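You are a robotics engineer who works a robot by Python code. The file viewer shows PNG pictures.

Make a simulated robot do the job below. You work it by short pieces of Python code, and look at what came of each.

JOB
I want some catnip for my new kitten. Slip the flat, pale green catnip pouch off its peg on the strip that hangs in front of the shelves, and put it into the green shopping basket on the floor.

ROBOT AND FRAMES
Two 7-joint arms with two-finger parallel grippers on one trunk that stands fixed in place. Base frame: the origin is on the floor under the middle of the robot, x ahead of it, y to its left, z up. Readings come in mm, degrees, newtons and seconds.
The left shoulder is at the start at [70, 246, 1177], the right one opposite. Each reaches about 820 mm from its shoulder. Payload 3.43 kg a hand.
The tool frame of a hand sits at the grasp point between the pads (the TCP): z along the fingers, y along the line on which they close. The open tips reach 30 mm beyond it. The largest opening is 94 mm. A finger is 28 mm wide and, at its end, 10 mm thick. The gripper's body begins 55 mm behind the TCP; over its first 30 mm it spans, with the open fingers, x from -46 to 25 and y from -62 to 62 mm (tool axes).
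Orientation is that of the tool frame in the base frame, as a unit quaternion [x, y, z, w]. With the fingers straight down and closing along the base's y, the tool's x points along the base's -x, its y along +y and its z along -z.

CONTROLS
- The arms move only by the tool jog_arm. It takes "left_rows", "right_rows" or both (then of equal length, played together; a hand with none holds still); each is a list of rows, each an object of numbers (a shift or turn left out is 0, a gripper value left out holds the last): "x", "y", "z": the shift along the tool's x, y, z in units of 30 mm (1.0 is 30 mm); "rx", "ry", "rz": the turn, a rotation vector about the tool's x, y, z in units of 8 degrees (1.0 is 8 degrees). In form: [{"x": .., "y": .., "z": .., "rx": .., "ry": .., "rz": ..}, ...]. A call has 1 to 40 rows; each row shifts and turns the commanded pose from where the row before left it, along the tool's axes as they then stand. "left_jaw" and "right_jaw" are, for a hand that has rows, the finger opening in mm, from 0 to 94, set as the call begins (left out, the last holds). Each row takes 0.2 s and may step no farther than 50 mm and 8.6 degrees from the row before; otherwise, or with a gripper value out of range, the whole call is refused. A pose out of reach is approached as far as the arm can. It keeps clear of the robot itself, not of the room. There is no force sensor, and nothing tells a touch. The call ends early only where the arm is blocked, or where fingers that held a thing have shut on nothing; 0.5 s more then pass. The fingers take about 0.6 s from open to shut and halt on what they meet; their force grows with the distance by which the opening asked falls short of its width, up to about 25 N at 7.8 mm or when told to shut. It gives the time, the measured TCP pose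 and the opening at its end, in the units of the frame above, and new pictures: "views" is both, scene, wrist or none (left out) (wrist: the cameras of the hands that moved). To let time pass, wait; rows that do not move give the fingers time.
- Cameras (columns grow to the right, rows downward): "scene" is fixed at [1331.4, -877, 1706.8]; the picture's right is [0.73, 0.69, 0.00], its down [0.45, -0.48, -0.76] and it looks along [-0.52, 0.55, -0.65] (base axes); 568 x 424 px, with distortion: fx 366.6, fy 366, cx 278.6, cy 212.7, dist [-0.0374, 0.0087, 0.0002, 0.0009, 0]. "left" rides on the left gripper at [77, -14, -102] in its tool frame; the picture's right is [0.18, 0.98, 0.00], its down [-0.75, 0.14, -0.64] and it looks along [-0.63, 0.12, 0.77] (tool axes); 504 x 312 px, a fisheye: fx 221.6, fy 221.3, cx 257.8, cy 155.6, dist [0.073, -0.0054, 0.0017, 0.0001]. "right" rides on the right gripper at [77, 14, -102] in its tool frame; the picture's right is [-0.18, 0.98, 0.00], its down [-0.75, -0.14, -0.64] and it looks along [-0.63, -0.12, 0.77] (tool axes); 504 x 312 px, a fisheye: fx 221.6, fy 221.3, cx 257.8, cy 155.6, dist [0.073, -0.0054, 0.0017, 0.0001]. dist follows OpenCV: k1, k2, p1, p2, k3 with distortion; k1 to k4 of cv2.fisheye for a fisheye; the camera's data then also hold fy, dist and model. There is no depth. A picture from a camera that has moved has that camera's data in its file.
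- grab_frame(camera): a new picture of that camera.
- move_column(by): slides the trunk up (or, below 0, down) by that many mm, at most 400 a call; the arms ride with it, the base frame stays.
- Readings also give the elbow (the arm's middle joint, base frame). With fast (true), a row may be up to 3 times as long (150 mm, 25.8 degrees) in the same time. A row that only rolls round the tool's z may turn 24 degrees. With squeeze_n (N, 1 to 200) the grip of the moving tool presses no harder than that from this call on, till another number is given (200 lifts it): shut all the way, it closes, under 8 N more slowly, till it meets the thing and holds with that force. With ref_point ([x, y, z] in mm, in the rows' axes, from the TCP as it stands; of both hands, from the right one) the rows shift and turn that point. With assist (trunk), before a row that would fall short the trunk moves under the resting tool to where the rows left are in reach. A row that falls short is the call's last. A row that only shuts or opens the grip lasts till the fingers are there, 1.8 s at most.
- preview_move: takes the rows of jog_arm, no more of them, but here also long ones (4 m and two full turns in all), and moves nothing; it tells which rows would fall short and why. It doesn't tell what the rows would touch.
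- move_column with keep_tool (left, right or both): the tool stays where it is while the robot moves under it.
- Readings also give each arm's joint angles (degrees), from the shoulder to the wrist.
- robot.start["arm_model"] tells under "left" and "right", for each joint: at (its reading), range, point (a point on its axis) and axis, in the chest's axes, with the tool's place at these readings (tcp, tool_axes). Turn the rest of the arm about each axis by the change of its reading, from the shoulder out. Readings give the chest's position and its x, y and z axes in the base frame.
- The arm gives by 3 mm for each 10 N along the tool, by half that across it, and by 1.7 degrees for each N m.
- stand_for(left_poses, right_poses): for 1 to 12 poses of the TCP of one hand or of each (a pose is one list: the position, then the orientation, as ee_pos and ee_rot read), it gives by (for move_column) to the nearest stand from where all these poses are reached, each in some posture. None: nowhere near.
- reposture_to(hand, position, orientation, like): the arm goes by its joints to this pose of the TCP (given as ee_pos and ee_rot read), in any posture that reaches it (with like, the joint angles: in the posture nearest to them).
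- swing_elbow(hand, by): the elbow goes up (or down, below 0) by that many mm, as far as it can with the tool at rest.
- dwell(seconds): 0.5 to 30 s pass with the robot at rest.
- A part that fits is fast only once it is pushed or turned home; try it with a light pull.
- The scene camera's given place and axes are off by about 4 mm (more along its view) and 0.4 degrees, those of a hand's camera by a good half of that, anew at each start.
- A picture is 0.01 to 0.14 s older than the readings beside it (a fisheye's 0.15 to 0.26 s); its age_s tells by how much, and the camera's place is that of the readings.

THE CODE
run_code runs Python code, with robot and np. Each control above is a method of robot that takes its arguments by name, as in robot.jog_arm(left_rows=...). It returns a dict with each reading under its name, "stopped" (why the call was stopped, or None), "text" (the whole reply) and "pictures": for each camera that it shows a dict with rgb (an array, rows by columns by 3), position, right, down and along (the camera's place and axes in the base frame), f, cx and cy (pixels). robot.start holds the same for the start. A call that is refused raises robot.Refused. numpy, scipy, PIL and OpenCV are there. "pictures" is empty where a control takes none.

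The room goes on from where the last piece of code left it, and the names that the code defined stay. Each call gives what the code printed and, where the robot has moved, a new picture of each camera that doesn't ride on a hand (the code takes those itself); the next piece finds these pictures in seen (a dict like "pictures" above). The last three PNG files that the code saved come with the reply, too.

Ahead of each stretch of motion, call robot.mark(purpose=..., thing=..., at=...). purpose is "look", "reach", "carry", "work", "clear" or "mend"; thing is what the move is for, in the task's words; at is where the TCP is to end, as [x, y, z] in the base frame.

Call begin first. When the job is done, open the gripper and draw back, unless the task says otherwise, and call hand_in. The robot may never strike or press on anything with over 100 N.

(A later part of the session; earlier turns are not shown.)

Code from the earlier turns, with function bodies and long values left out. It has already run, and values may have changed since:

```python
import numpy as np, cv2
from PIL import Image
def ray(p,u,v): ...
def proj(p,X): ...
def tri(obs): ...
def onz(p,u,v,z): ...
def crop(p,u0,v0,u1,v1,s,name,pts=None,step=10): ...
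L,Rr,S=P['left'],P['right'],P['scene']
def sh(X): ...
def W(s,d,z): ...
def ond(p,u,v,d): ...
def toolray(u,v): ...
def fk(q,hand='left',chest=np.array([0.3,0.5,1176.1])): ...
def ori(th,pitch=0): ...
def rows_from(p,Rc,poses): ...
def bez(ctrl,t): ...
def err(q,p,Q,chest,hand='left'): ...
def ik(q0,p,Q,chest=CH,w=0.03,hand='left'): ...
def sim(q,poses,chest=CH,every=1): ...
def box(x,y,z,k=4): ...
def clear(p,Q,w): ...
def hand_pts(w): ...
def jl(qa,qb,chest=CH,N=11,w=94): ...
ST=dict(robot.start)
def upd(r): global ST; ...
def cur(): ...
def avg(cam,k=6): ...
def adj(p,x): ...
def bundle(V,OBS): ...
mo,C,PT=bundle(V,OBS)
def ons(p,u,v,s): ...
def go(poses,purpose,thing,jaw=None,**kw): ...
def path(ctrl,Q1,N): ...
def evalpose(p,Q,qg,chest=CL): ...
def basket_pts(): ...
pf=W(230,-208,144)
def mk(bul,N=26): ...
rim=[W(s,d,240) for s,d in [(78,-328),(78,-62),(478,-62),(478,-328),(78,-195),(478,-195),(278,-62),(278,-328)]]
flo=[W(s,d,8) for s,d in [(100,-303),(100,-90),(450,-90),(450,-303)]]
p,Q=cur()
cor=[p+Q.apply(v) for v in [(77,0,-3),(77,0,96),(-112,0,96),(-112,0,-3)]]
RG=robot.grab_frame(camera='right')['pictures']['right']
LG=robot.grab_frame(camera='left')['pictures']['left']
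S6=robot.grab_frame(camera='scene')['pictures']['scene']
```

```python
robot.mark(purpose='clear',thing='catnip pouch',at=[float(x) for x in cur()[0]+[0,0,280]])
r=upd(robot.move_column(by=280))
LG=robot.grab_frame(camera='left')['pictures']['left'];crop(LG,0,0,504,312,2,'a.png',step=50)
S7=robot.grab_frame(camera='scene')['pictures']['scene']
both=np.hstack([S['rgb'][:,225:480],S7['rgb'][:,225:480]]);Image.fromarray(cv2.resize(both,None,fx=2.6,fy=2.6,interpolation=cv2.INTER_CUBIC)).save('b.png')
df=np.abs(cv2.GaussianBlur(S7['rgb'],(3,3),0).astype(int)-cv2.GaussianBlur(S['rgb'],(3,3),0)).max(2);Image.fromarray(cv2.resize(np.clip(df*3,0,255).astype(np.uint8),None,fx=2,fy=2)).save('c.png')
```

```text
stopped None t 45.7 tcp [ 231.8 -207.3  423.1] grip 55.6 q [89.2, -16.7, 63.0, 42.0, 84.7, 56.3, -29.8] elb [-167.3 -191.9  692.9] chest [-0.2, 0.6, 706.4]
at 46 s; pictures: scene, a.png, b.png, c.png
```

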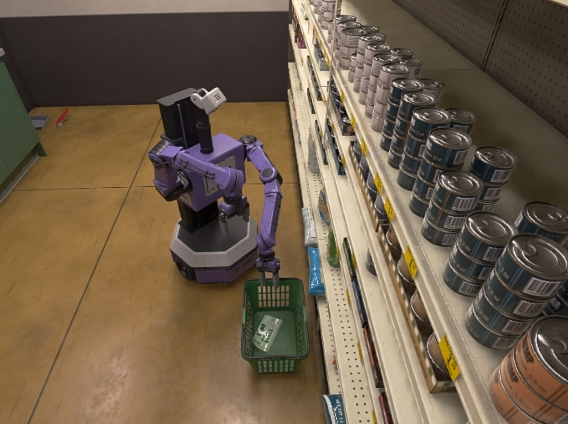

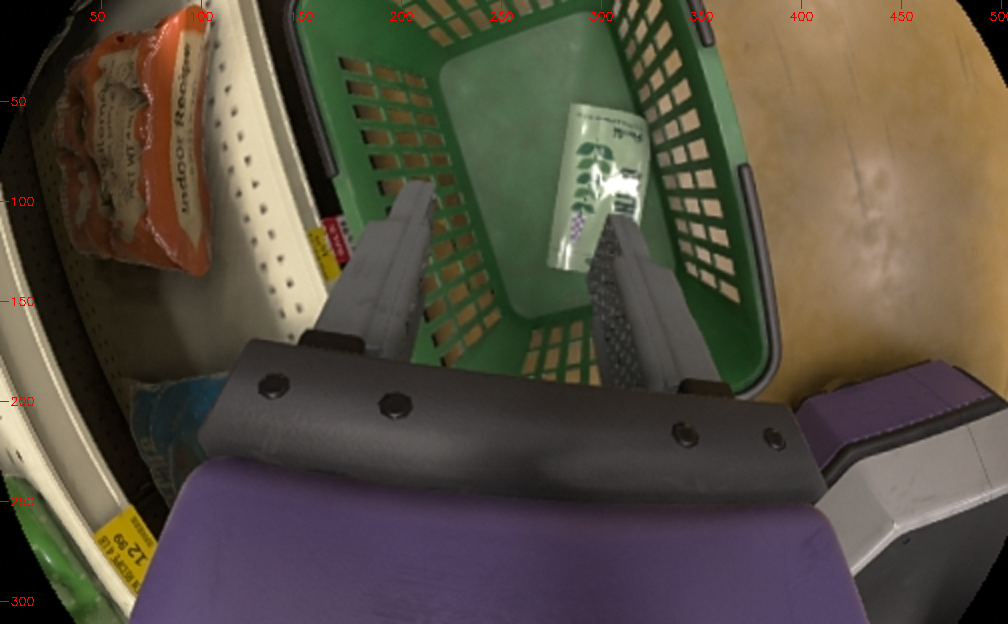

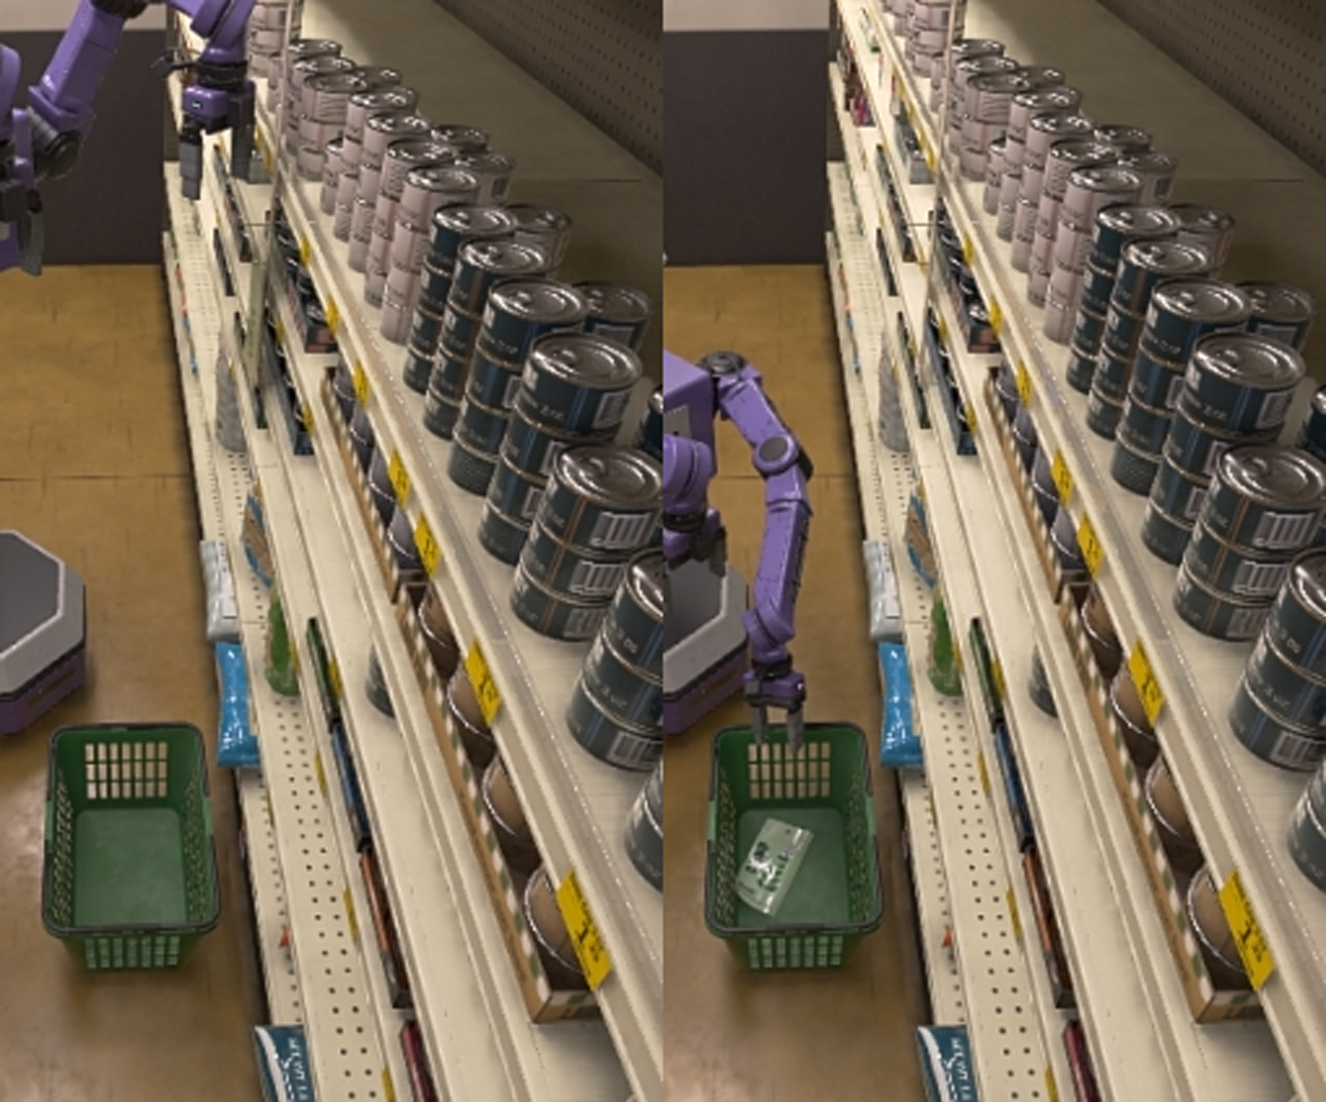

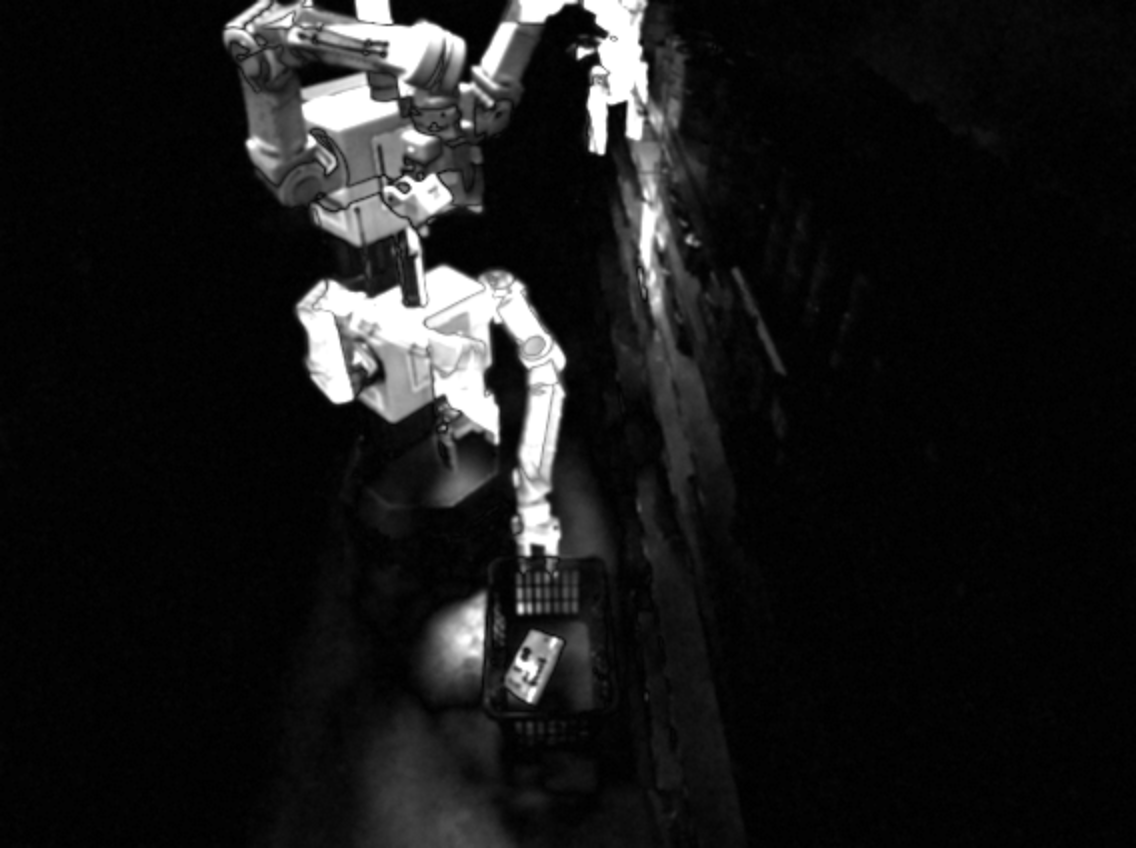

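Request:
hand_in()

```text
Handed in.
```

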